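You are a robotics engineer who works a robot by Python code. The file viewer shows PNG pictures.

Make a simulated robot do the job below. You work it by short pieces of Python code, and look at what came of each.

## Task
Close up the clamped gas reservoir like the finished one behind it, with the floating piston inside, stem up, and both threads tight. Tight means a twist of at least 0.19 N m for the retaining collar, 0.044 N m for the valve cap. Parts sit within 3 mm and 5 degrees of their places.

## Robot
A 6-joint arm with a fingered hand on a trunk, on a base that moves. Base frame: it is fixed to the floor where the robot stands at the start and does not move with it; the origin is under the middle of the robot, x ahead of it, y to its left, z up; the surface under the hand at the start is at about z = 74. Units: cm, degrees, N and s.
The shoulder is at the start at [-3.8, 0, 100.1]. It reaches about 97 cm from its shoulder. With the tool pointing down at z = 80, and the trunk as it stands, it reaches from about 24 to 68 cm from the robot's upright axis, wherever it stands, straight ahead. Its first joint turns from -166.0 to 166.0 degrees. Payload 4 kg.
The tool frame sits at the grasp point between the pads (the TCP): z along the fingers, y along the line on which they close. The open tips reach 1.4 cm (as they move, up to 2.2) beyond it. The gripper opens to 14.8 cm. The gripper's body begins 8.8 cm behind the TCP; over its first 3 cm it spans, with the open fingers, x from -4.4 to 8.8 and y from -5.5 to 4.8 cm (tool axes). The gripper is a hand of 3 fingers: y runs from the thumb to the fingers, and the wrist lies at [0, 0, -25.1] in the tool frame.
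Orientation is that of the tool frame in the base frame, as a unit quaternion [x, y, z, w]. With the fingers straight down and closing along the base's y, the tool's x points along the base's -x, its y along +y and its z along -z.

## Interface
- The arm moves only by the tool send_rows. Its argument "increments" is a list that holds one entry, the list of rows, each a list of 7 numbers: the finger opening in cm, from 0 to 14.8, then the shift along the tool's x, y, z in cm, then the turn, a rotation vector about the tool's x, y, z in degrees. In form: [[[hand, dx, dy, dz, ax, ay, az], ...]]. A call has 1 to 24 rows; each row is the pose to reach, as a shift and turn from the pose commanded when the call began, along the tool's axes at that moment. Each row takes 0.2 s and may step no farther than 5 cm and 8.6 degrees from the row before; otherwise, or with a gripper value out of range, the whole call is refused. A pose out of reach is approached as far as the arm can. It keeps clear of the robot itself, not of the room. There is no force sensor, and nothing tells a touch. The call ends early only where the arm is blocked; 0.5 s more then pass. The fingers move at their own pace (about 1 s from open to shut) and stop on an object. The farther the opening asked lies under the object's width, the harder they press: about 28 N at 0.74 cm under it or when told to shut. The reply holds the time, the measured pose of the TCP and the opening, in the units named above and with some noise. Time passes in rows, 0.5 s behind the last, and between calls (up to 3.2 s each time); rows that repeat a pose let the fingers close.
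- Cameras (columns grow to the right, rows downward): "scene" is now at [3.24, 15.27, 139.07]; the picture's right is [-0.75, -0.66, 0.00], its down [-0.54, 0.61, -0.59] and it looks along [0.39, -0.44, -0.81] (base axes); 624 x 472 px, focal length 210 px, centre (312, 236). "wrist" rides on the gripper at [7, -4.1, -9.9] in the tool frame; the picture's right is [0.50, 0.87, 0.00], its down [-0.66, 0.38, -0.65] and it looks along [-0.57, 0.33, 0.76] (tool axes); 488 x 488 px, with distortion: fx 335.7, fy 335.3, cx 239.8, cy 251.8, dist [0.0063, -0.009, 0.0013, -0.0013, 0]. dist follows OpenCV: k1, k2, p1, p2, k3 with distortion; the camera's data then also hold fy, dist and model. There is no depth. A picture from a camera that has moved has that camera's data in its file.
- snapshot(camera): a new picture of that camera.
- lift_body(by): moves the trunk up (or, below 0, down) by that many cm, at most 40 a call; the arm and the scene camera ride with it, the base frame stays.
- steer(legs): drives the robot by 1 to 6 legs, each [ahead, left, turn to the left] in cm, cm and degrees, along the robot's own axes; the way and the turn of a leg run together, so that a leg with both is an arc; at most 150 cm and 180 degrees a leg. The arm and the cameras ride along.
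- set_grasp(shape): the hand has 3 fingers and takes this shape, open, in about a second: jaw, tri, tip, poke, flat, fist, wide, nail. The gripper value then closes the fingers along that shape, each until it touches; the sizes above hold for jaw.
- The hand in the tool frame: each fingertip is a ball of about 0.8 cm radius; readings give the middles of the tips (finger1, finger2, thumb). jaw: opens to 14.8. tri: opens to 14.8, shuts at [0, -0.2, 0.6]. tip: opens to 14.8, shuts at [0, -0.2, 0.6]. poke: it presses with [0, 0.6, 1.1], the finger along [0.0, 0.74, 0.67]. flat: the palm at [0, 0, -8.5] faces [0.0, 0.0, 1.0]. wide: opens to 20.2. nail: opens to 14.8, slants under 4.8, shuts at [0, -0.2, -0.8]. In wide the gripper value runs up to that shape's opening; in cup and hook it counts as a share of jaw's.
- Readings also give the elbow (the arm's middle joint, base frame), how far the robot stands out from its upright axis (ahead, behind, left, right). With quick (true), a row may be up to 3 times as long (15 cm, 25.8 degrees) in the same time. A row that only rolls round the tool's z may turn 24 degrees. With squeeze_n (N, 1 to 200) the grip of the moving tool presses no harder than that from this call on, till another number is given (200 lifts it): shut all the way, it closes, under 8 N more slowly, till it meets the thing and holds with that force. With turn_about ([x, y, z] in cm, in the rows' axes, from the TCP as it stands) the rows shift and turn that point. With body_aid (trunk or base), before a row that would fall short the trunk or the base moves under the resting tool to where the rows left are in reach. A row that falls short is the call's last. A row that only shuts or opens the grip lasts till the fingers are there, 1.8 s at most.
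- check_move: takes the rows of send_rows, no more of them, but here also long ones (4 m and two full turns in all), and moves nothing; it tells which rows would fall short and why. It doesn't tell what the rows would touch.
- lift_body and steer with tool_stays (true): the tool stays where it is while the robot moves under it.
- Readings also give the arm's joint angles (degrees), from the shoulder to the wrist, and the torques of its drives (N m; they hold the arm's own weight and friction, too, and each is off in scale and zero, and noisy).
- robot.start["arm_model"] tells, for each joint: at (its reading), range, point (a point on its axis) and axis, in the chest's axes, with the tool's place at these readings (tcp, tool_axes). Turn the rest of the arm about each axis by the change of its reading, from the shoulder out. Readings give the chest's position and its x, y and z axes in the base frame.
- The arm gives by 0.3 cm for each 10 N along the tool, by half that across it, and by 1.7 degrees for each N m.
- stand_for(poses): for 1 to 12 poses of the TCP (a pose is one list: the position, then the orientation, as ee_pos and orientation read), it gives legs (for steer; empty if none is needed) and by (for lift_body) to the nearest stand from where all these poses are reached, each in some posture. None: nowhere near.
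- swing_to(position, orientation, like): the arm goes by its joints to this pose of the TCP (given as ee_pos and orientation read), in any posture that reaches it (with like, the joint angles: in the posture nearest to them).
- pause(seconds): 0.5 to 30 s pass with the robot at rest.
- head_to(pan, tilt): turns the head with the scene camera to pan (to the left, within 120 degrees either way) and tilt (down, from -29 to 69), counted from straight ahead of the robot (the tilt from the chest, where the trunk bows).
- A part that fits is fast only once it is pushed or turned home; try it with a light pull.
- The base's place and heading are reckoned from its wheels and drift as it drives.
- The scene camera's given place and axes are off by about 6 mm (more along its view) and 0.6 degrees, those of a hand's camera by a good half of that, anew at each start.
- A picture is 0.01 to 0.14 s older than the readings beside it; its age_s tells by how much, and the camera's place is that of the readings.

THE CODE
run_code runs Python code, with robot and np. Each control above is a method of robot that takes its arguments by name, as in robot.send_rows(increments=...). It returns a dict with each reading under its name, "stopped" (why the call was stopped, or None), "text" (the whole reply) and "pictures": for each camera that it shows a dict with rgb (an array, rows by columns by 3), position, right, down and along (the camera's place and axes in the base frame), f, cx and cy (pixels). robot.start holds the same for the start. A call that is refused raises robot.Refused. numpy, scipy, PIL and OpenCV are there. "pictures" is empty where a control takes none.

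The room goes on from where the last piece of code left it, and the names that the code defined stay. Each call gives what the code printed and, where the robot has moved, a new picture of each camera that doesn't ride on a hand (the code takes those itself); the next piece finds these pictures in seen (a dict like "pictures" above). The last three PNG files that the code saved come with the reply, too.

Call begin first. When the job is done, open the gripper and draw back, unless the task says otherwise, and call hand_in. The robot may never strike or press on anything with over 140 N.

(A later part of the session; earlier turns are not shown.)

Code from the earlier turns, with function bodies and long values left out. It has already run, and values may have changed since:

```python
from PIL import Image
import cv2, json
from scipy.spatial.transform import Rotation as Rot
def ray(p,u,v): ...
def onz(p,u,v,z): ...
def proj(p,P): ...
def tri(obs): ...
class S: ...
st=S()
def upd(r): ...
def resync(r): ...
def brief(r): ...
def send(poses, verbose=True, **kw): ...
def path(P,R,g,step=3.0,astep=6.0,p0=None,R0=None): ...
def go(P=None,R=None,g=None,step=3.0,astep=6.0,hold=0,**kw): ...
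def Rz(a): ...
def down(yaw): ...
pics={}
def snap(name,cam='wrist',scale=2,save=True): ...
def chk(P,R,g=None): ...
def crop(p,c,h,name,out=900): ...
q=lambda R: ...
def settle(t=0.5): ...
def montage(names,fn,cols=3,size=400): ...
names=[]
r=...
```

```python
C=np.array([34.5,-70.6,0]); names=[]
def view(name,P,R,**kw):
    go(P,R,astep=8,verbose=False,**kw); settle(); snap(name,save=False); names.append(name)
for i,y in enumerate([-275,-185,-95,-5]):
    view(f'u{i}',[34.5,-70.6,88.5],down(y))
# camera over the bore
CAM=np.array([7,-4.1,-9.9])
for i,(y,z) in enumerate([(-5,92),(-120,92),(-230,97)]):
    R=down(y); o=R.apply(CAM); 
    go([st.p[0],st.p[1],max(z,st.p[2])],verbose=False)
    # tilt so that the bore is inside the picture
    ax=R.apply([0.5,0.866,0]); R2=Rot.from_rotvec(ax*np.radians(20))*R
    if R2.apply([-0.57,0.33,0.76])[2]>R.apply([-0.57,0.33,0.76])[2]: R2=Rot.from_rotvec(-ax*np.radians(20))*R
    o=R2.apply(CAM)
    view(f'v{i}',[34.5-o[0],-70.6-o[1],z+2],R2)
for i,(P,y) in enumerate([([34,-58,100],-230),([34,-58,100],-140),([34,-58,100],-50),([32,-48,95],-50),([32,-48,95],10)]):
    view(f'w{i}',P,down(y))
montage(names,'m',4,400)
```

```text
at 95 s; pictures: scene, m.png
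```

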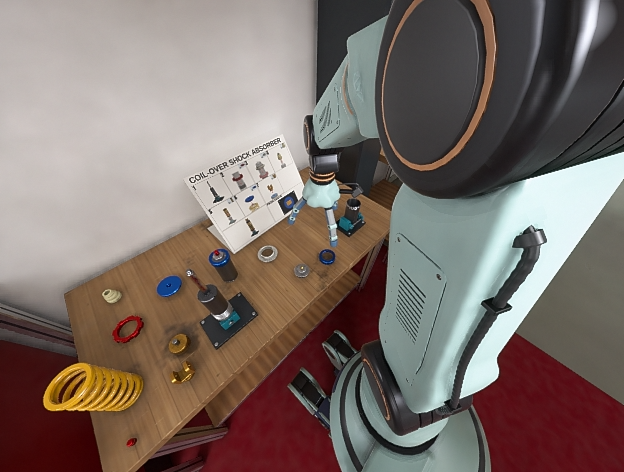

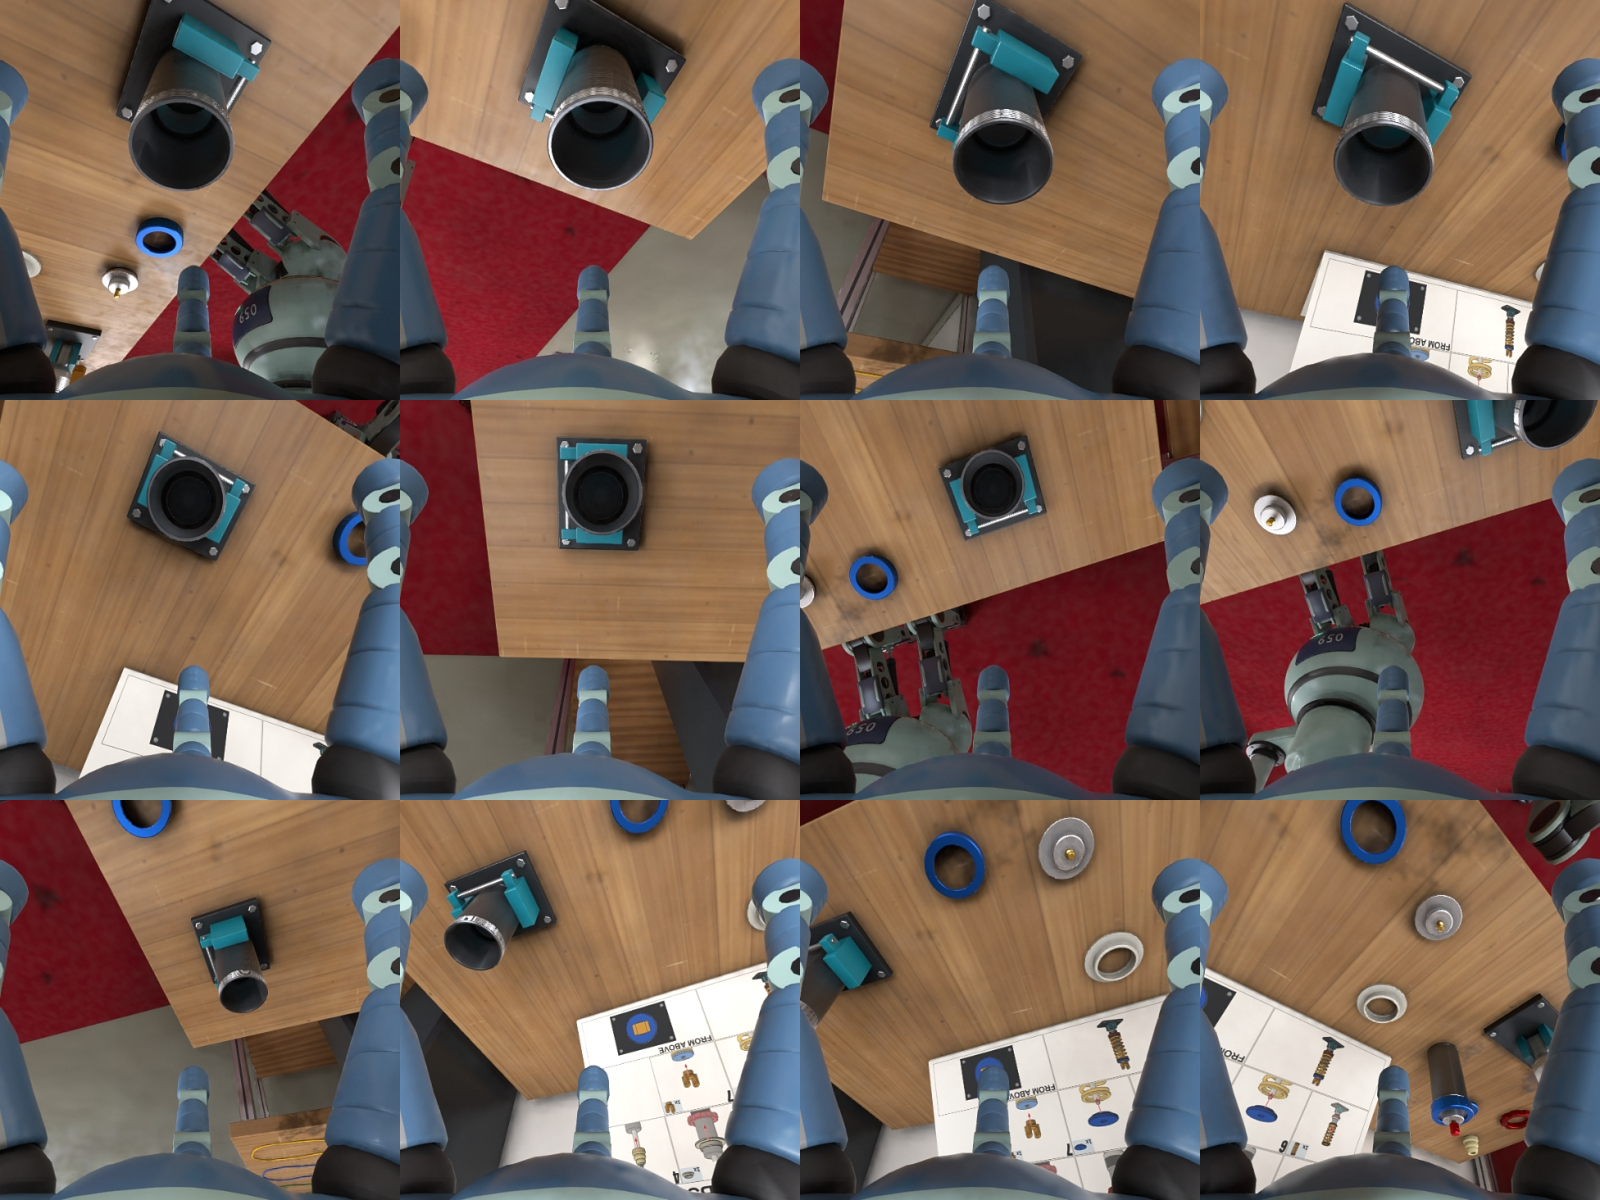

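```python
from scipy.optimize import least_squares
from scipy import ndimage as ndi
cal=np.zeros(6)
def cor(p,c=None):
    c=cal if c is None else c
    M=np.stack([p['right'],p['down'],p['along']],1).astype(float)
    U,_,Vt=np.linalg.svd(M); M=U@Vt
    q=dict(p); q['position']=np.array(p['position'])+M@c[:3]
    M2=M@Rot.from_rotvec(np.radians(c[3:6])).as_matrix()
    q['right'],q['down'],q['along']=M2[:,0],M2[:,1],M2[:,2]
    return q
def projf(p,P):
    P=np.atleast_2d(P)-p['position']
    X=P@p['right'];Y=P@p['down'];Z=P@p['along']
    x=X/Z;y=Y/Z;k1,k2,p1,p2,k3=p['dist'];r2=x*x+y*y
    f=1+k1*r2+k2*r2*r2
    xd=x*f+2*p1*x*y+p2*(r2+2*x*x); yd=y*f+p1*(r2+2*y*y)+2*p2*x*y
    bad=(Z<=0)|(r2>2)
    return np.stack([np.where(bad,-999,p['f']*xd+p['cx']),np.where(bad,-999,p['fy']*yd+p['cy'])],1)
def rays(p,uv):
    K=np.array([[p['f'],0,p['cx']],[0,p['fy'],p['cy']],[0,0,1]])
    n=cv2.undistortPoints(np.array(uv,float).reshape(-1,1,2),K,np.array(p['dist'],float))[:,0]
    return p['along']+n[:,:1]*p['right']+n[:,1:]*p['down']
def onzf(p,uv,z):
    d=rays(p,uv); return p['position']+d*((z-p['position'][2])/d[:,2])[:,None]
RES=0.08; X0,X1,Y0,Y1=22,58,-90,-25
gx,gy=np.meshgrid(np.arange(X0,X1,RES),np.arange(Y0,Y1,RES))
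def woodmask(rgb):
    h=cv2.cvtColor(rgb,cv2.COLOR_RGB2HSV)
    m=(h[...,0]>=9)&(h[...,0]<=20)&(h[...,1]>60)&(h[...,1]<175)&(h[...,2]>85)
    m=ndi.binary_closing(m,iterations=1); return ndi.binary_erosion(m,iterations=5)
def rect(p,z):
    uv=projf(p,np.stack([gx.ravel(),gy.ravel(),np.full(gx.size,z)],1)).astype(np.float32).reshape(*gx.shape,2)
    g=np.log(p['rgb'].astype(np.float32).sum(2)+10)
    im=cv2.remap(g,uv[...,0],uv[...,1],cv2.INTER_CUBIC)
    m=cv2.remap(woodmask(p['rgb']).astype(np.float32),uv[...,0],uv[...,1],cv2.INTER_LINEAR)>0.99
    mf=m.astype(np.float32)
    bp=cv2.GaussianBlur(im*mf,(0,0),1.2)/(cv2.GaussianBlur(mf,(0,0),1.2)+1e-6)-cv2.GaussianBlur(im*mf,(0,0),6)/(cv2.GaussianBlur(mf,(0,0),6)+1e-6)
    return bp*mf,m
calnames=[f't{i}' for i in range(6)]+[f'u{i}' for i in range(4)]+[f'v{i}' for i in range(3)]+[f'w{i}' for i in range(5)]
def matches(zt,Sr):
    P={n:cor(pics[n]) for n in calnames}; Rr={n:rect(P[n],zt) for n in calnames}
    out=[];H=28
    for i,a in enumerate(calnames):
        for b in calnames[i+1:]:
            A,ma=Rr[a];B,mb=Rr[b]; ua=[];ub=[]
            ok=ndi.minimum_filter((ma&mb).astype(np.uint8),2*H+5)>0
            for y in range(H+Sr,gx.shape[0]-H-Sr,36):
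                for x in range(H+Sr,gx.shape[1]-H-Sr,36):
                    if not ok[y,x]: continue
                    c=cv2.matchTemplate(B[y-H-Sr:y+H+Sr+1,x-H-Sr:x+H+Sr+1],A[y-H:y+H+1,x-H:x+H+1],cv2.TM_CCOEFF_NORMED)
                    j,k=np.unravel_index(c.argmax(),c.shape)
                    if c[j,k]<0.75 or min(j,k)<2 or max(j,k)>2*Sr-2: continue
                    cx=2*c[j,k]-c[j,k-1]-c[j,k+1]; cy=2*c[j,k]-c[j-1,k]-c[j+1,k]
                    if min(cx,cy)<0.008: continue
                    dx=k-Sr+0.5*(c[j,k+1]-c[j,k-1])/cx; dy=j-Sr+0.5*(c[j+1,k]-c[j-1,k])/cy
                    ua.append([gx[y,x],gy[y,x],zt]); ub.append([gx[y,x]+dx*RES,gy[y,x]+dy*RES,zt])
            if ua: out.append((a,b,projf(P[a],np.array(ua)),projf(P[b],np.array(ub))))
    return out
zt=74.0
for Sr in (14,7):
    Ms=matches(zt,Sr)
    def res(x):
        P={n:cor(pics[n],x[:6]) for n in calnames}
        return np.concatenate([(onzf(P[a],ua,x[6])-onzf(P[b],ub,x[6]))[:,:2].ravel() for a,b,ua,ub in Ms])
    x0=np.r_[cal,zt]; print(len(res(x0))//2,np.median(abs(res(x0))))
    so=least_squares(res,x0,loss='soft_l1',f_scale=0.03); cal=so.x[:6]; zt=so.x[6]
    print(np.round(so.x,3).tolist(),np.median(abs(so.fun)), np.round(np.sqrt(np.diag(np.linalg.inv(so.jac.T@so.jac)))*0.03,3).tolist())
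```

```text
887 0.2787771821022531
[0.182, 0.586, -0.063, -0.36, 0.079, 0.162, 74.239] 0.056024758584573675 [0.01, 0.012, 0.009, 0.015, 0.015, 0.008, 0.01]
1313 0.05875177979467594
[0.244, 0.661, -0.044, -0.256, 0.03, 0.146, 74.229] 0.054522748201620175 [0.008, 0.008, 0.007, 0.012, 0.012, 0.007, 0.007]
at 95 s; pictures: none, as the robot has not moved
```

```python
Ms=matches(zt,7)
for a,b,ua,ub in Ms:
    d=(onzf(cor(pics[a]),ua,zt)-onzf(cor(pics[b]),ub,zt))[:,:2]
    if len(d)>12: print(a,b,len(d),np.median(d,0),np.median(abs(d-np.median(d,0)),0)*10)
```

```text
t0 t1 21 [-0.1  -0.17] [0.1  0.15]
t0 u3 31 [-0.09 -0.03] [0.1  0.12]
t0 v0 37 [-0.05 -0.04] [0.1  0.06]
t0 w1 16 [ 0.   -0.08] [0.22 0.18]
t0 w2 36 [-0.01 -0.07] [0.16 0.26]
t0 w3 36 [-0.1  -0.03] [0.29 0.1 ]
t1 t2 22 [-0.09  0.23] [0.24 0.11]
t1 u2 19 [0.   0.16] [0.08 0.14]
t1 u3 13 [0.   0.16] [0.1  0.04]
t1 v0 24 [0.04 0.13] [0.15 0.19]
t1 v1 21 [0.   0.14] [0.06 0.12]
t1 w2 26 [0.09 0.08] [0.08 0.29]
t1 w3 21 [-0.01  0.16] [0.18 0.04]
t2 u2 23 [ 0.1  -0.07] [0.12 0.17]
t2 v0 15 [ 0.13 -0.09] [0.12 0.2 ]
t2 v1 24 [ 0.07 -0.1 ] [0.15 0.06]
t2 w2 15 [ 0.18 -0.17] [0.18 0.24]
u2 v1 18 [ 0.   -0.01] [0.16 0.16]
u2 w2 15 [ 0.09 -0.09] [0.1  0.28]
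u3 v0 30 [0.05 0.  ] [0.17 0.09]
u3 w2 27 [ 0.08 -0.03] [0.24 0.44]
u3 w3 32 [-0.    0.01] [0.34 0.11]
v0 v1 16 [-0.02 -0.  ] [0.07 0.06]
v0 v2 14 [-0.   -0.05] [0.09 0.16]
v0 w1 22 [ 0.04 -0.06] [0.15 0.16]
v0 w2 38 [ 0.04 -0.04] [0.16 0.21]
v0 w3 37 [-0.05  0.01] [0.09 0.12]
w1 w2 15 [-0.01  0.02] [0.21 0.11]
w1 w3 17 [-0.09  0.04] [0.21 0.22]
w2 w3 34 [-0.07  0.03] [0.15 0.25]
w2 w4 13 [-0.12 -0.05] [0.17 0.07]
w3 w4 14 [-0.04 -0.05] [0.21 0.07]
at 95 s; pictures: none, as the robot has not moved
```

```python
def adj(p,d):
    q=dict(p); q['position']=p['position']+d[:3]; R=Rot.from_rotvec(np.radians(d[3:6])).as_matrix()
    for k in ('right','down','along'): q[k]=R@p[k]
    return q
off={n:np.zeros(6) for n in calnames}
def cam(n): return adj(cor(pics[n]),off.get(n,np.zeros(6)))
def resBA(x):
    P={n:adj(cor(pics[n],x[:6]),x[7+6*i:13+6*i]) for i,n in enumerate(calnames)}
    r=[(onzf(P[a],ua,x[6])-onzf(P[b],ub,x[6]))[:,:2].ravel()/0.02 for a,b,ua,ub in Ms]
    r.append((x[7:].reshape(-1,6)/[.06,.06,.06,.1,.1,.1]).ravel()); r.append(x[:6]/[.3,.3,.3,.4,.4,.4])
    return np.concatenate(r)
so=least_squares(resBA,np.r_[cal,zt,np.zeros(6*len(calnames))],loss='soft_l1',f_scale=1.5,max_nfev=30)
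print(so.x[:7],np.sqrt(np.diag(np.linalg.inv(so.jac.T@so.jac)))[:7],np.median(abs(so.fun)))
print(so.x[7:].reshape(-1,6))
cal=so.x[:6];zt=so.x[6]
for i,n in enumerate(calnames): off[n]=so.x[7+6*i:13+6*i]
ims=[crop(pics['u1'],(244,170),80,None,600),crop(pics['u3'],(224,190),80,None,600)]
v=crop(pics['v1'],(248,115),70,None,600); ims.append((255*(v/255.)**0.45).astype(np.uint8))
v=crop(pics['t4'],(236,110),70,None,600); ims.append((255*(v/255.)**0.45).astype(np.uint8))
montage(ims,'m',2,600)
```

```text
[ 0.24  0.68  0.06 -0.12  0.06  0.06 74.21] [0.02 0.08 0.11 0.03 0.07 0.08 0.12] 0.207867052566435
[[ 0.03  0.1  -0.02 -0.   -0.07 -0.01]
 [ 0.   -0.06 -0.07 -0.08 -0.03  0.01]
 [-0.02  0.1  -0.1  -0.03  0.02 -0.03]
 [ 0.04  0.03 -0.04 -0.02 -0.02 -0.  ]
 [-0.   -0.04  0.09  0.03  0.08 -0.1 ]
 [-0.07  0.02  0.03 -0.07 -0.04  0.07]
 [ 0.04 -0.02  0.04  0.06 -0.09 -0.07]
 [-0.01 -0.06  0.03  0.02 -0.04  0.  ]
 [-0.02 -0.01 -0.04  0.03 -0.05  0.11]
 [-0.01  0.07 -0.03  0.01 -0.04  0.02]
 [ 0.03  0.09  0.   -0.04 -0.01 -0.07]
 [-0.05  0.04 -0.05 -0.03 -0.09  0.02]
 [-0.   -0.01  0.01  0.02 -0.02  0.09]
 [ 0.02 -0.01 -0.    0.01 -0.01 -0.1 ]
 [ 0.03 -0.02  0.06 -0.02 -0.06 -0.09]
 [ 0.   -0.05  0.1   0.04  0.01  0.06]
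 [-0.06 -0.06  0.02  0.07 -0.04 -0.01]
 [ 0.03 -0.05 -0.01 -0.09  0.13  0.1 ]]
at 95 s; pictures: m.png
```

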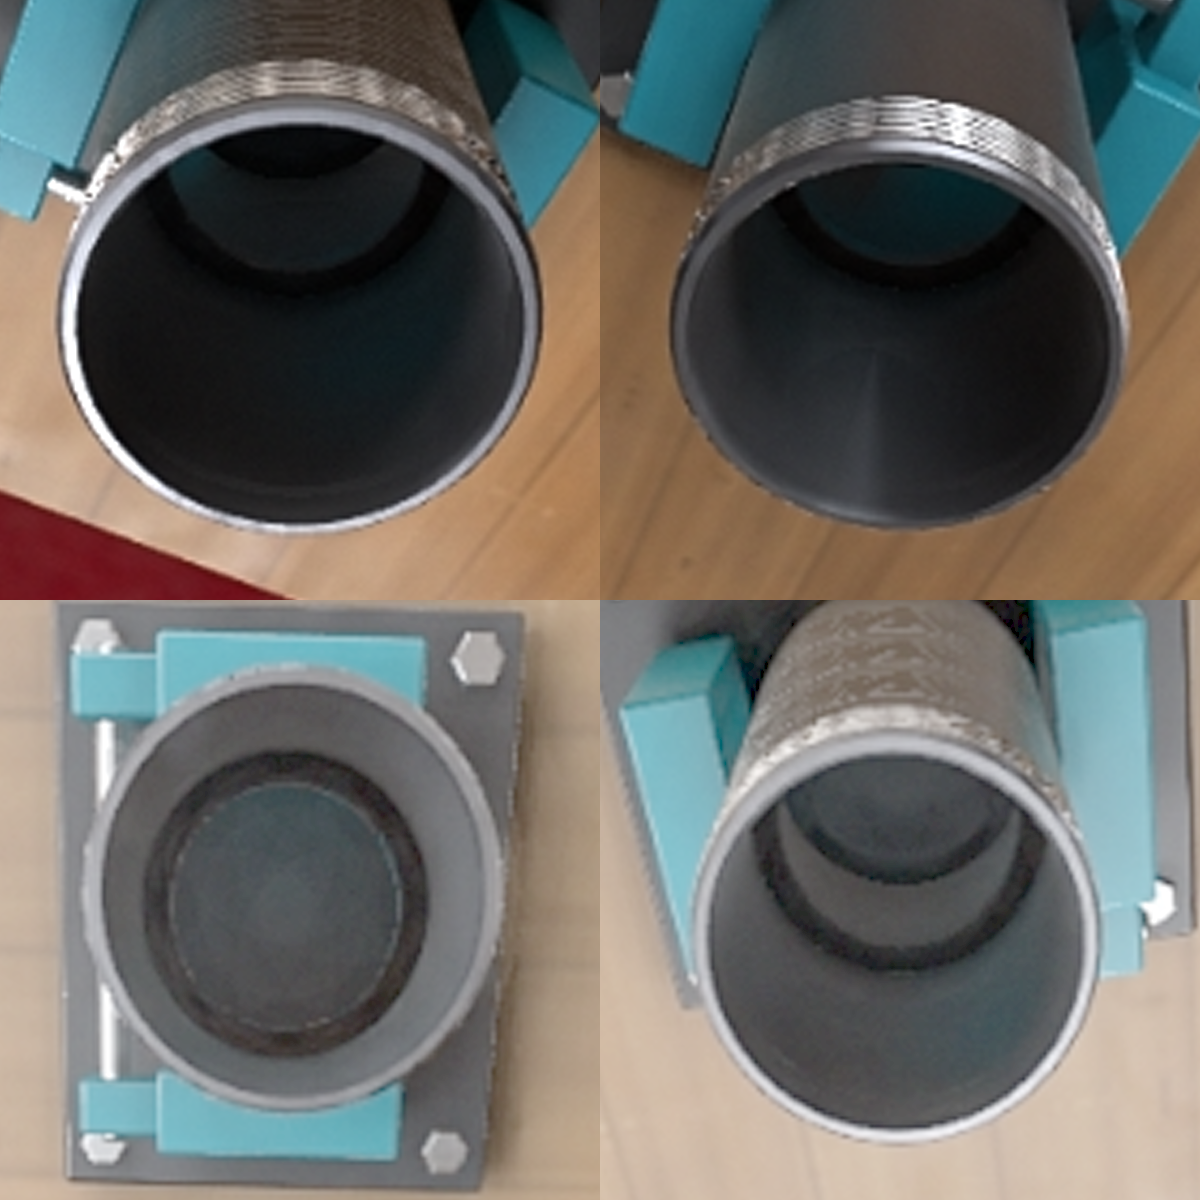

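```python
def circ(c,r,th,n=None):
    P=np.stack([r*np.cos(th),r*np.sin(th),0*th],1)
    if n is not None: P=n.apply(P)
    return np.array(c)+P
def edgepts(p,c,r,th,W=4,pol=0,thr=6,Rn=None,chan=None):
    uv=projf(p,circ(c,r,th,Rn)); t=projf(p,circ(c,r,th+0.01,Rn))-uv
    n=np.stack([t[:,1],-t[:,0]],1); n/=np.linalg.norm(n,axis=1)[:,None]+1e-12
    o=projf(p,circ(c,r+0.05,th,Rn))-uv; n*=np.sign((n*o).sum(1))[:,None]
    s=np.arange(-W,W+.01,0.25); X=uv[:,None]+n[:,None]*s[None,:,None]
    img=p['rgb'].astype(float) if chan is None else chan(p['rgb'].astype(float))[...,None]
    V=np.stack([ndi.map_coordinates(img[...,k],[X[...,1],X[...,0]],order=3,mode='nearest') for k in range(img.shape[2])],-1)
    G=ndi.gaussian_filter1d(V,2,axis=1,order=1)*4
    g=np.linalg.norm(G,axis=2) if pol==0 else pol*G.mean(2)
    k=g[:,1:-1].argmax(1)+1; i=np.arange(len(k))
    dd=0.5*(g[i,k+1]-g[i,k-1])/(2*g[i,k]-g[i,k-1]-g[i,k+1]+1e-9)
    pts=uv+n*(s[k]+0.25*np.clip(dd,-1,1))[:,None]
    ok=(g[i,k]>thr)&(k>1)&(k<len(s)-2)&(uv>3).all(1)&(uv<484).all(1)
    return pts[ok]
def arc(p,c,half=180,far=True,n=90):
    d=np.array(c)[:2]-p['position'][:2]; a=np.arctan2(d[1],d[0])+(0 if far else np.pi)
    return a+np.radians(np.linspace(-half,half,n))
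def cres(p,pts,c,r):
    X=onzf(p,pts,c[2]); dist=np.linalg.norm(X-p['position'],axis=1)
    return (np.linalg.norm(X[:,:2]-np.array(c)[:2],axis=1)-r)*335/dist
def fitc(ps,c,r,half=180,far=True,Ws=(6,3,2),fix=(),pol=0,thr=6,chan=None,verbose=True):
    x=np.r_[c,r].astype(float); free=[i for i in range(4) if i not in fix]
    for W in Ws:
        E=[edgepts(p,x[:3],x[3],arc(p,x[:3],half,far),W,pol,thr,chan=chan) for p in ps]
        def f(y):
            z=x.copy(); z[free]=y
            return np.concatenate([cres(p,e,z[:3],z[3]) for p,e in zip(ps,E) if len(e)])
        so=least_squares(f,x[free],loss='cauchy',f_scale=0.6); x[free]=so.x
    if verbose: print('circle',np.round(x,3).tolist(),'n',len(so.fun),'mad px',round(float(np.median(abs(so.fun))),2))
    return x
def overlay(p,circs,center,h,out=600,gamma=1.0):
    u,v=projf(p,np.array(center,float))[0]; im=crop(p,(u,v),h,None,out)
    im=(255*(im/255.)**gamma).astype(np.uint8)
    cols=[(0,255,0),(255,0,255),(0,255,255),(255,255,0),(255,0,0),(255,255,255)]
    for k,x in enumerate(circs):
        uv=(projf(p,circ(x[:3],x[3],np.linspace(0,2*np.pi,72,endpoint=False)))-[u-h,v-h])*out/(2*h)
        for a in uv: cv2.circle(im,(int(round(a[0]*8)),int(round(a[1]*8))),9,cols[k%6],-1,cv2.LINE_AA,3)
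    return im
tn=[f't{i}' for i in range(6)]+[f'u{i}' for i in range(4)]+[f'v{i}' for i in range(3)]
X,_=tri([(cam('t0'),226,143),(cam('t3'),246,122),(cam('u1'),244,176),(cam('u3'),224,199)]); print(X)
ro=fitc([cam(n) for n in tn],X,2.6,half=100,Ws=(10,6,3,2))
montage([overlay(cam(n),[ro],ro[:3],80) for n in ['t0','t3','u1','u3','v1','u0']],'m',3,500)
```

```text
[ 35.39 -70.62  85.88]
circle [35.419, -70.718, 86.481, 2.565] n 1170 mad px 0.48
at 95 s; pictures: m.png
```

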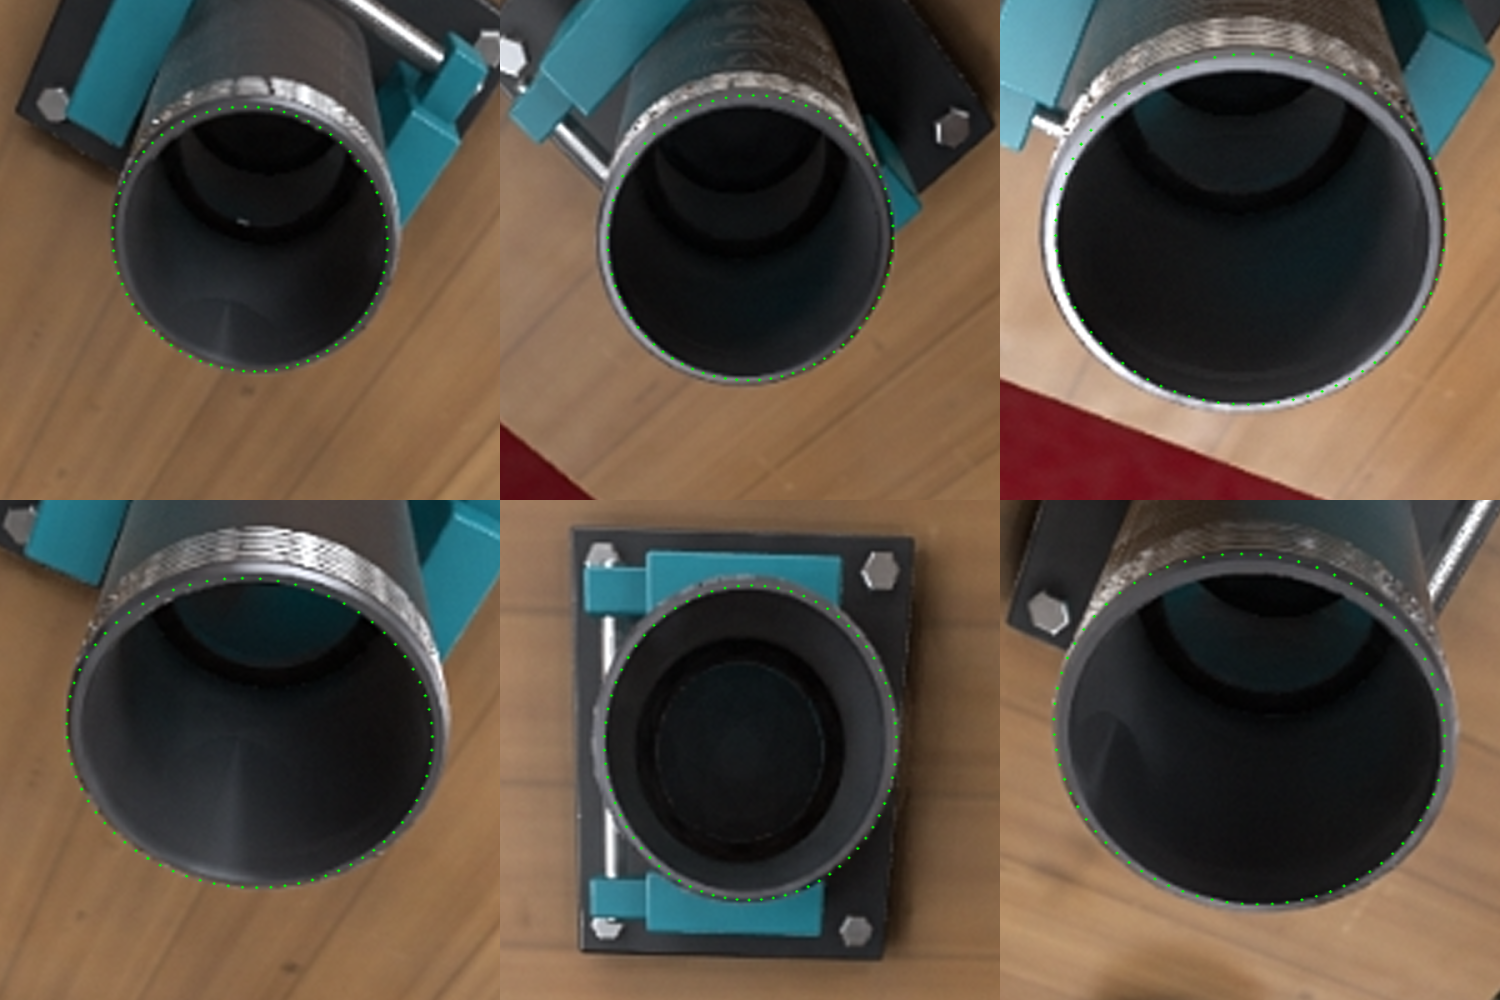

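```python
rb=lambda a:a[...,0]-a[...,2]
lum=lambda a:a.mean(2)
def rimE(p,c,ro,ri,W):
    return edgepts(p,c,ro,arc(p,c,80,True),W,1,8,chan=rb), edgepts(p,c,ri,arc(p,c,80,False),W,1,6,chan=lum)
x=np.array([35.33,-70.68,86.3,2.65,2.4]); ps=[cam(n) for n in tn]
for W in (7,4,3,2):
    E=[rimE(p,x[:3],x[3],x[4],W) for p in ps]
    f=lambda y:np.concatenate([np.r_[cres(p,e[0],y[:3],y[3]),cres(p,e[1],y[:3],y[4])] for p,e in zip(ps,E) if len(e[0]) and len(e[1])])
    so=least_squares(f,x,loss='cauchy',f_scale=0.6); x=so.x; print(np.round(x,3).tolist(),np.median(abs(so.fun)),len(so.fun))
TUBE=x.copy()
for n,p,e in zip(tn,ps,E):
    so=least_squares(lambda y:np.r_[cres(p,e[0],y,x[3]),cres(p,e[1],y,x[4])],x[:3],loss='cauchy',f_scale=0.6); print(n,so.x-x[:3],round(np.median(abs(so.fun)),2))
led=fitc([cam(n) for n in ['t0','t3','t4','u1','u3','v1','u0']],[x[0],x[1],80.5],2.35,half=50,Ws=(8,4,2),pol=1,thr=1.5,chan=lum,fix=(0,1))
montage([overlay(cam(n),[x[:4],np.r_[x[:3],x[4]],led],x[:3],80,gamma=0.6) for n in ['t0','t3','u1','u3','v1','u0']],'m',3,500)
```

```text
[35.317, -70.655, 86.483, 2.649, 2.463] 0.2817076930912418 2120
[35.317, -70.656, 86.495, 2.642, 2.46] 0.2407217007600942 2084
[35.318, -70.657, 86.489, 2.645, 2.457] 0.2265004823753666 1991
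[35.321, -70.661, 86.502, 2.638, 2.451] 0.2022828069500426 1894
t0 [-0.    0.01  0.02] 0.14
t1 [0.01 0.   0.01] 0.19
t2 [ 0.01 -0.01 -0.01] 0.15
t3 [-0.   -0.01 -0.02] 0.11
t4 [ 0.01 -0.    0.03] 0.13
t5 [ 0.   -0.01  0.02] 0.16
u0 [-0.02  0.02 -0.06] 0.22
u1 [0.01 0.02 0.02] 0.15
u2 [ 0.02 -0.01 -0.01] 0.2
u3 [-0.02  0.02  0.  ] 0.18
Traceback (most recent call last):
  File "code14", line 13, in <lambda>
    so=least_squares(lambda y:np.r_[cres(p,e[0],y,x[3]),cres(p,e[1],y,x[4])],x[:3],loss='cauchy',f_scale=0.6); print(n,so.x-x[:3],round(np.median(abs(so.fun)),2))
                                    ~~~~^^^^^^^^^^^^^^^
  File "code13", line 24, in cres
    X=onzf(p,pts,c[2]); dist=np.linalg.norm(X-p['position'],axis=1)
  File "code10", line 26, in onzf
    d=rays(p,uv); return p['position']+d*((z-p['position'][2])/d[:,2])[:,None]
  File "code10", line 23, in rays
    n=cv2.undistortPoints(np.array(uv,float).reshape(-1,1,2),K,np.array(p['dist'],float))[:,0]
      ~~~~~~~~~~~~~~~~~~~^^^^^^^^^^^^^^^^^^^^^^^^^^^^^^^^^^^^^^^^^^^^^^^^^^^^^^^^^^^^^^^^
cv2.error: OpenCV(4.12.0) /io/opencv/modules/calib3d/src/undistort.dispatch.cpp:347: error: (-215:Assertion failed) CV_IS_MAT(_src) && CV_IS_MAT(_dst) && (_src->rows == 1 || _src->cols == 1) && (_dst->rows == 1 || _dst->cols == 1) && _src->cols + _src->rows - 1 == _dst->rows + _dst->cols - 1 && (CV_MAT_TYPE(_src->type) == CV_32FC2 || CV_MAT_TYPE(_src->type) == CV_64FC2) && (CV_MAT_TYPE(_dst->type) == CV_32FC2 || CV_MAT_TYPE(_dst->type) == CV_64FC2) in function 'cvUndistortPointsInternal'
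at 95 s; pictures: none, as the robot has not moved
```

```python
_rays=rays
def rays(p,uv):
    return _rays(p,uv) if len(uv) else np.zeros((0,3))
led=fitc([cam(n) for n in ['t0','t3','t4','u1','u3','v1','u0']],[x[0],x[1],80.5],2.35,half=50,Ws=(8,4,2),pol=1,thr=1.5,chan=lum,fix=(0,1))
montage([overlay(cam(n),[x[:4],np.r_[x[:3],x[4]],led],x[:3],80,gamma=0.6) for n in ['t0','t3','u1','u3','v1','u0']],'m0',3,500)
names=[]
view('c0',[30.6,-51.3,84],down(10))
view('c1',[30.6,-51.3,84],down(-110))
view('c2',[30.6,-51.3,84],down(-230))
view('p0',[33,-40.7,84],down(-230))
view('p1',[33,-40.7,84],down(-110))
view('p2',[33,-40.7,84],down(10))
montage(names,'m',3,488)
```

```text
circle [35.321, -70.661, 80.702, 2.391] n 630 mad px 0.22
at 114 s; pictures: scene, m0.png, m.png
```

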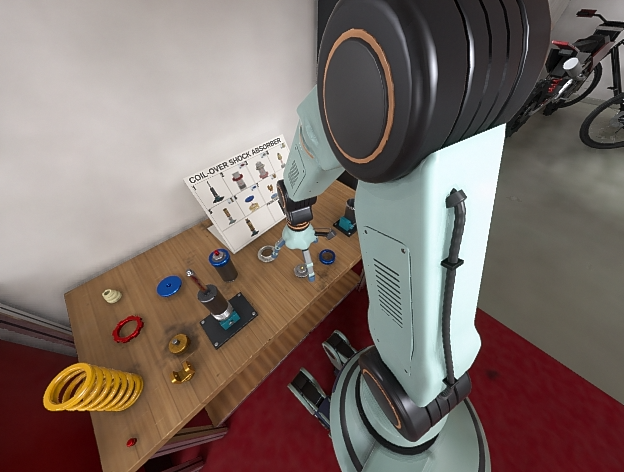

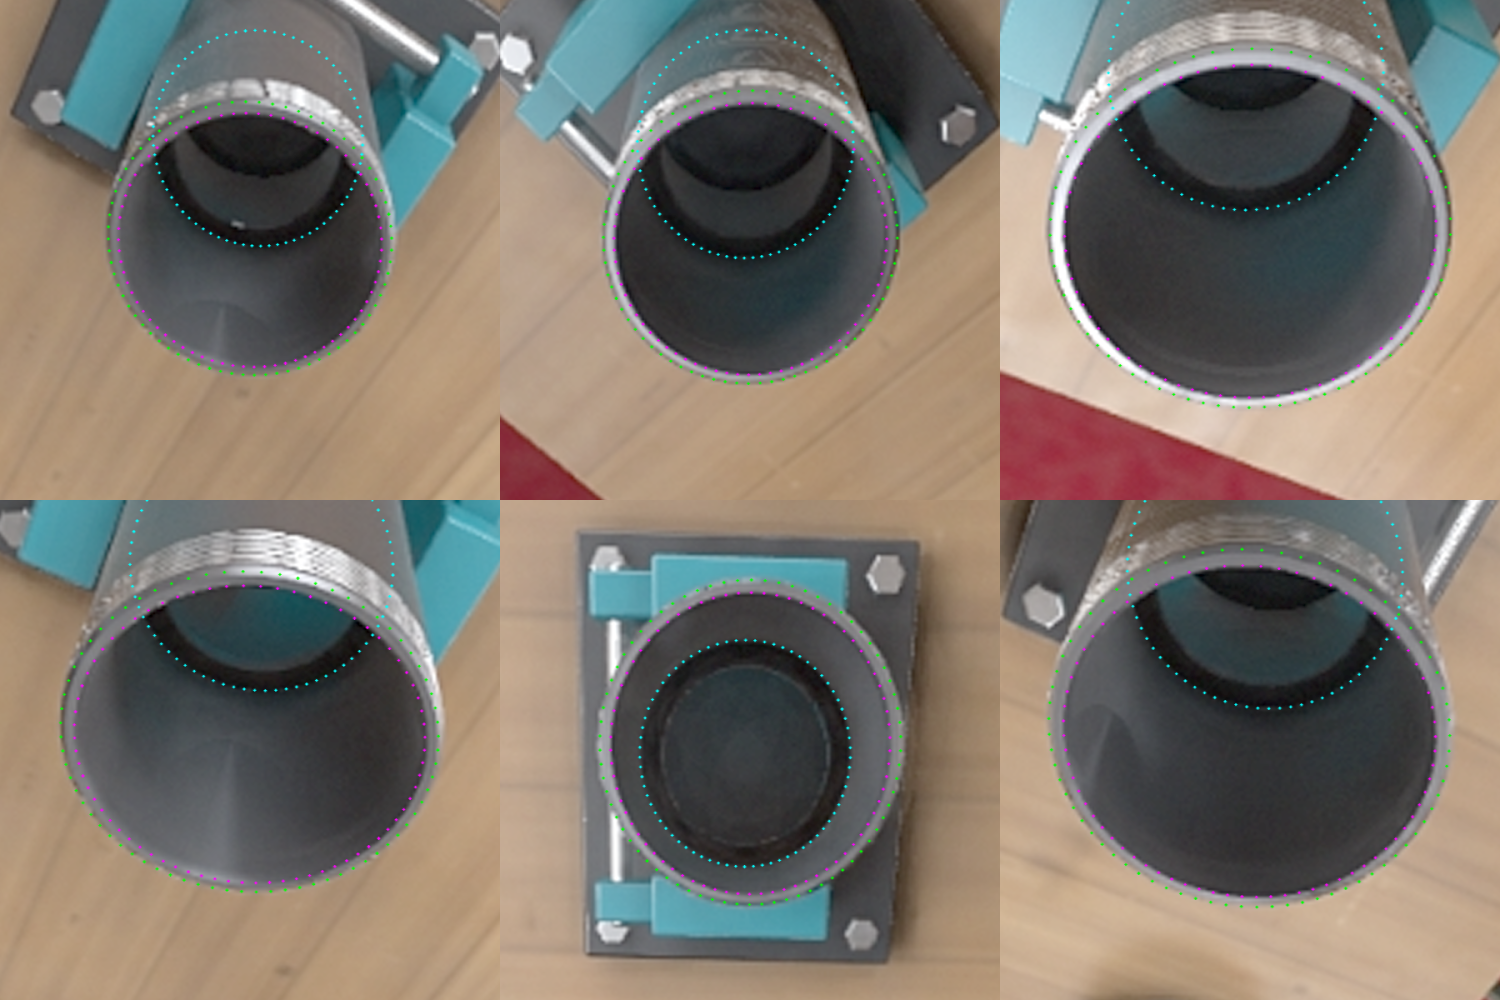

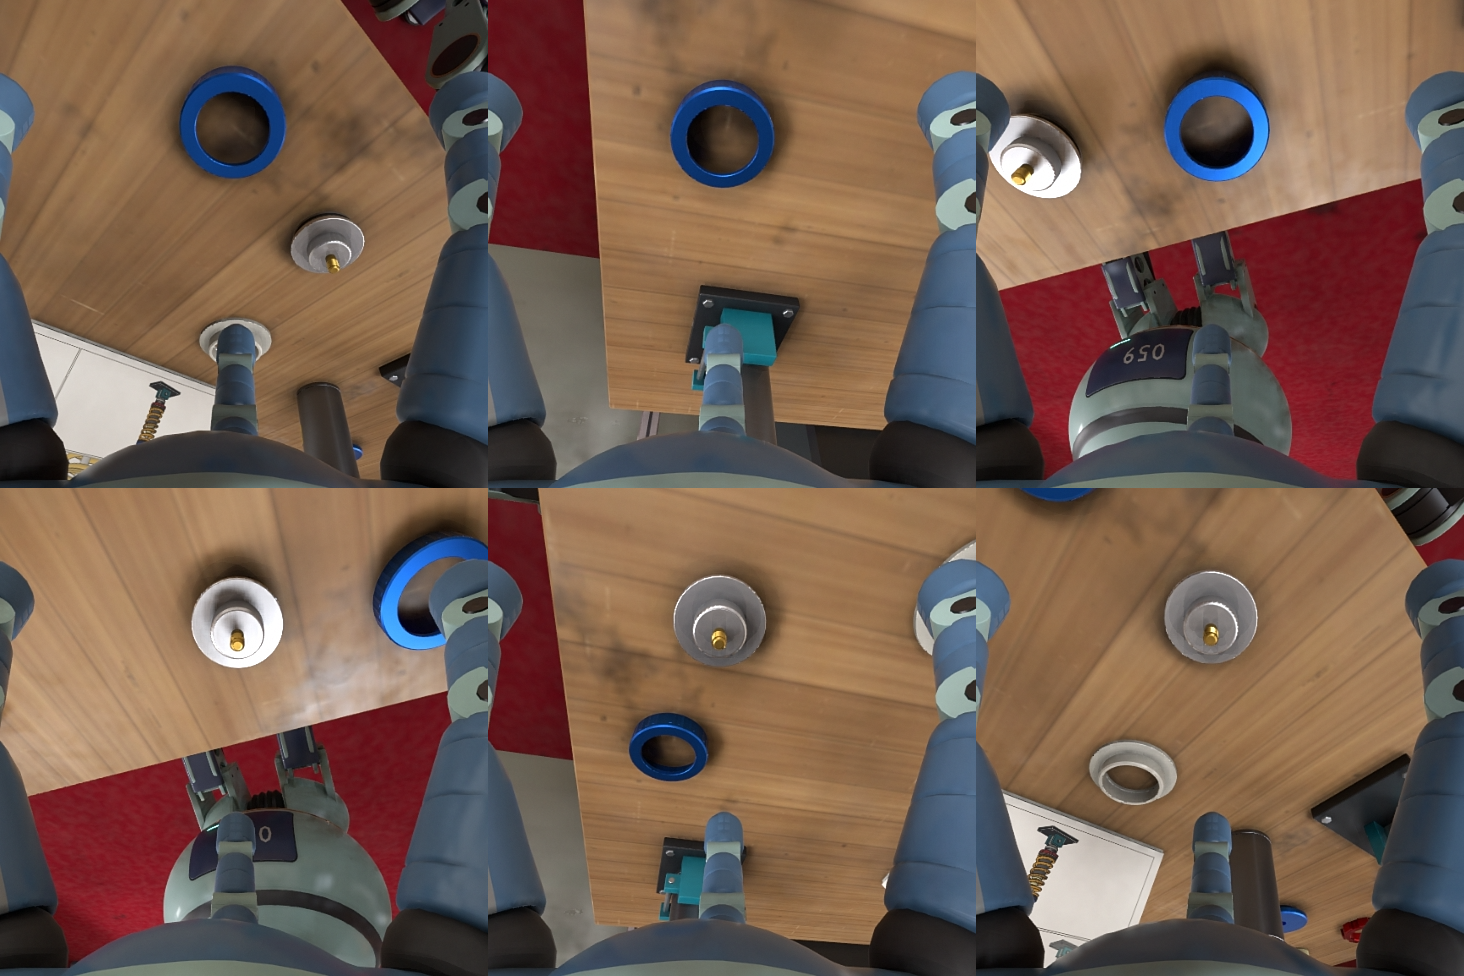

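```python
ps=[cam(n) for n in ['c0','c1','c2']]
X,e=tri([(ps[0],232,128),(ps[1],234,141),(ps[2],241,131)]); print(X,e)
br=lambda a:a[...,2]-a[...,0]
co=fitc(ps,X,3.05,half=100,pol=-1,chan=br); ci=fitc(ps,co[:3],2.15,half=90,far=False,pol=1,chan=br)
ps=[cam(n) for n in ['p0','p1','p2']]
X,e=tri([(ps[0],237,134),(ps[1],232,134),(ps[2],235,130)]); print(X,e)
pf=fitc(ps,X,2.6,half=180,pol=1,chan=rb)
X,e=tri([(ps[0],237,157),(ps[1],231,156),(ps[2],234,152)]); print('valve top',X,e)
X2,e=tri([(ps[0],237,144),(ps[1],231,143),(ps[2],234,139)]); print(X2,e)
pb=fitc(ps,X2,1.4,half=180,Ws=(3,2))
names=[]
view('s0',[30.6,-54,79.5],down(35))
montage([overlay(cam('c0'),[co,ci],co[:3],70),overlay(cam('c1'),[co,ci],co[:3],70),overlay(cam('p1'),[pf,pb],pf[:3],60),overlay(cam('p2'),[pf,pb],pf[:3],60),overlay(cam('s0'),[pf,pb],pf[:3],60),'s0'],'m',3,500)
```

```text
[ 30.73 -51.62  75.15] [[-0.4, -0.1], [0.2, -0.3], [0.1, 0.4]]
circle [30.715, -51.573, 75.434, 2.998] n 270 mad px 0.11
circle [30.725, -51.569, 75.506, 2.091] n 270 mad px 0.12
[ 32.93 -40.83  75.07] [[-0.1, 0.8], [0.3, -0.6], [-1.0, -0.3]]
circle [32.895, -40.818, 75.607, 2.616] n 268 mad px 0.24
valve top [ 32.92 -40.83  78.04] [[-0.2, 0.5], [0.3, -0.2], [-0.5, -0.3]]
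[ 32.91 -40.84  76.4 ] [[0.1, 0.5], [0.6, -0.1], [-0.2, -0.3]]
circle [32.934, -40.799, 76.624, 1.445] n 270 mad px 0.43
at 116 s; pictures: scene, m.png
```

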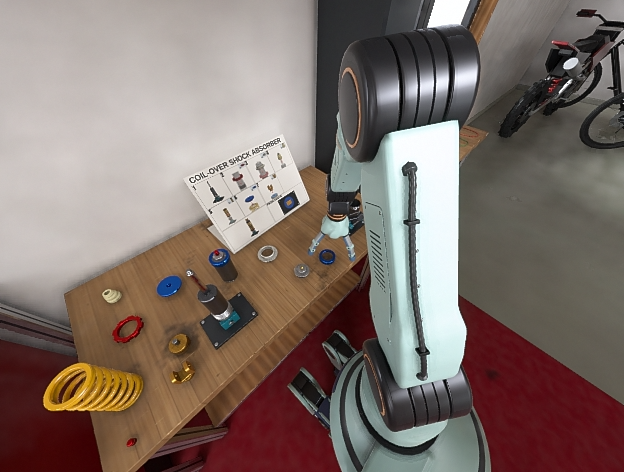

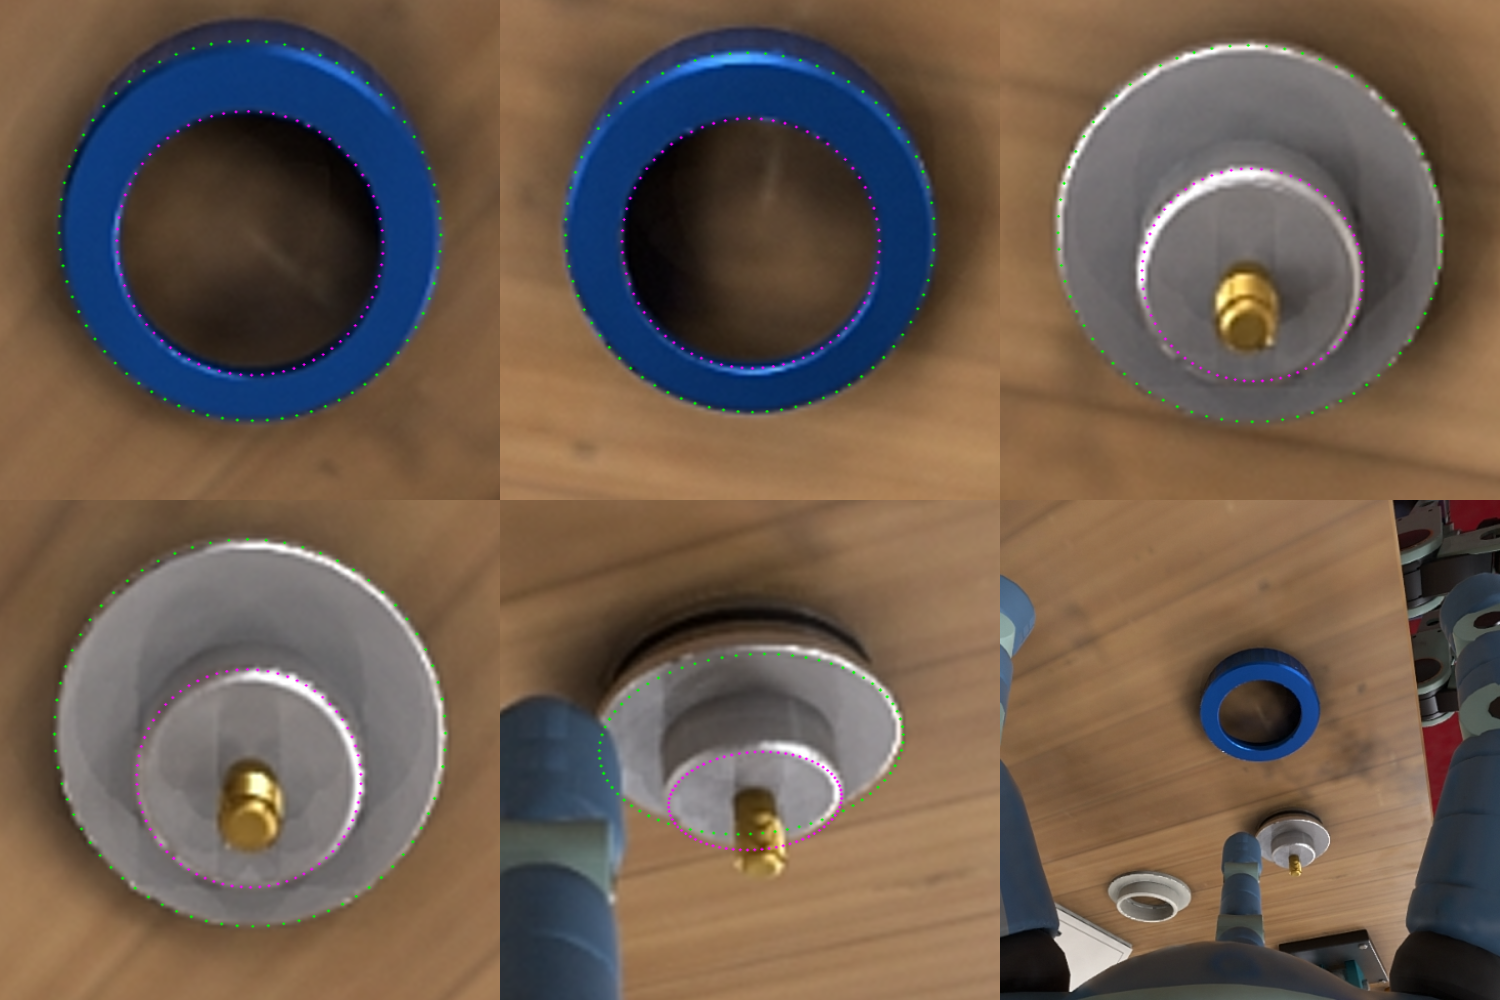

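```python
names=[]
go([31,-52,92],verbose=False)
view('f0',[42,-34,94],down(20))
go([40,-34,106],verbose=False)
view('f1',[38,-15,106],down(20))
view('f2',[36,2,106],down(20))
view('f3',[36,6,106],down(-90))
view('f4',[36,0,106],down(-170))
montage(names,'m',3,488)
print(st.last['text'])
```

```text
time: 133.2
ee_pos: [35.96, 0.06, 106.2]
orientation: [0.996, 0.089, 0.001, 0.0]
grip_width: 14.75
shape: jaw
fingertips: [[7.13, 4.12, 0.54], [-7.11, 4.1, 0.61], [-0.02, -8.16, 0.59]]
joint angles: [-42.5, 9.3, 0.0, 83.7, -7.8, 78.6, 123.5]
joint torques: [-2.11, -21.28, 0.81, -6.0, 0.0, -0.03, -0.12]
elbow: [10.59, -23.49, 134.37]
trunk travel left (down, up): [-15.0, 16.7]
robot x, y, heading: [0.45, -30.28, 0.1]
stands out: [44.8, 31.6, 39.2, 26.0]
chest position: [-6.65, -30.05, 100.74]
chest axes: [[0.9806, 0.0019, -0.196], [-0.0019, 1.0, 0.0], [0.196, 0.0004, 0.9806]]
head pan, tilt: [-45.0, 50.0]
at 133 s; pictures: scene, m.png
```

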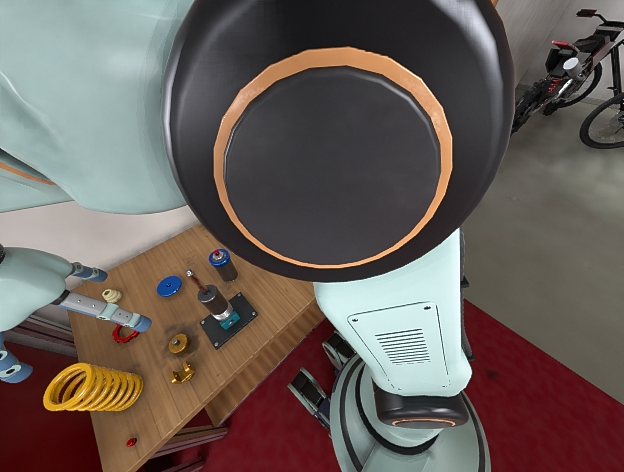

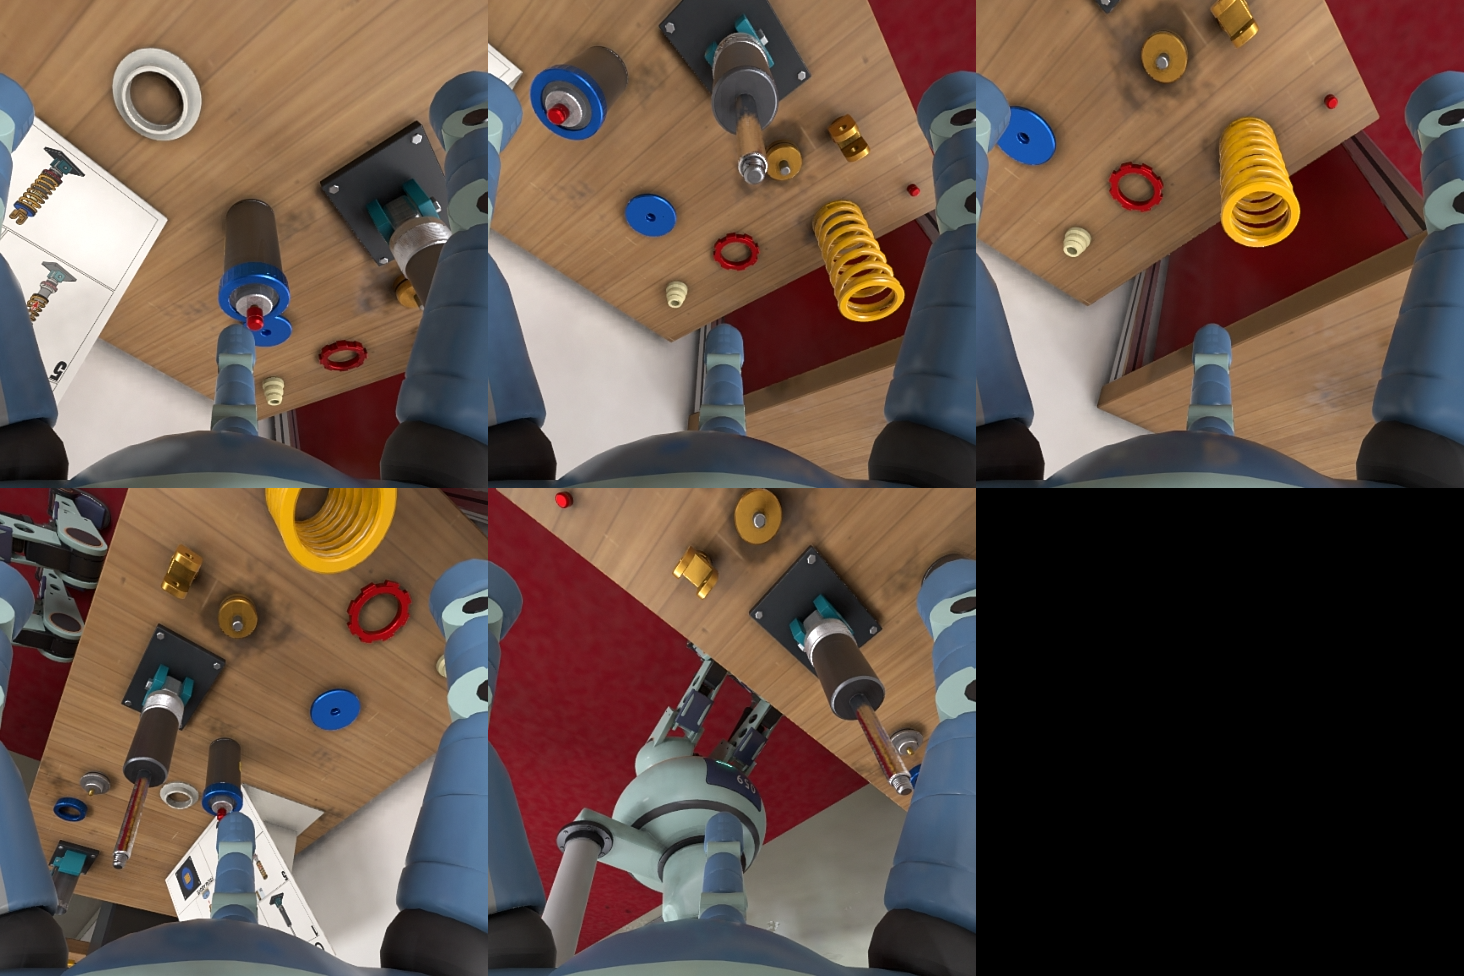

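```python
F=[cam(f'f{i}') for i in range(5)]
print('rod top',tri([(F[1],268,175),(F[3],118,376),(F[4],418,301)]))
print('piston stem',tri([(F[1],298,170),(F[2],186,63),(F[3],237,137),(F[4],271,33)]))
print('cap',tri([(F[1],426,191),(F[2],356,103),(F[4],74,12)]))
print('spring top',tri([(F[1],384,298),(F[2],285,215)]))
print('clevis',tri([(F[1],362,139),(F[2],260,22),(F[3],181,86),(F[4],207,86)]))
X,e=tri([(F[0],255,324),(F[1],67,116),(F[3],221,329)]); print('fin cap',X,e)
fc=fitc([F[0],F[1],F[3]],[X[0],X[1],86],3.0,half=90,chan=br,pol=-1,fix=(3,))
X,e=tri([(F[1],297,163),(F[2],187,58),(F[3],237,128),(F[4],269,29)]); print(X,e)
montage([overlay(F[0],[fc],fc[:3],60),overlay(F[1],[fc],fc[:3],60),overlay(F[1],[],X,40),overlay(F[3],[],X,40)],'m',2,600)
```

```text
rod top (array([ 36.73, -14.2 , 102.49]), [[-1.8, 0.2], [0.1, 1.0], [-2.4, -0.4]])
piston stem (array([39.99, -0.92, 78.16]), [[-0.7, 0.5], [0.0, -0.7], [-0.3, 0.1], [-0.8, -0.3]])
cap (array([28.42, 15.06, 74.97]), [[0.2, 0.3], [-0.3, -0.8], [-0.5, -0.6]])
spring top (array([39.25, 13.46, 89.86]), [[-0.7, 0.7], [0.8, -0.9]])
clevis (array([32.11,  0.93, 77.8 ]), [[-0.3, 1.9], [-1.5, -3.5], [-0.1, -1.4], [-0.4, -0.3]])
fin cap [ 49.74 -22.16  88.27] [[-0.4, -0.4], [0.9, 0.3], [-0.0, 0.4]]
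circle [49.719, -22.185, 85.797, 3.0] n 234 mad px 0.12
[39.97 -0.84 76.02] [[-1.4, 0.0], [2.1, 0.2], [-0.0, 1.4], [-1.0, 0.0]]
at 133 s; pictures: m.png
```

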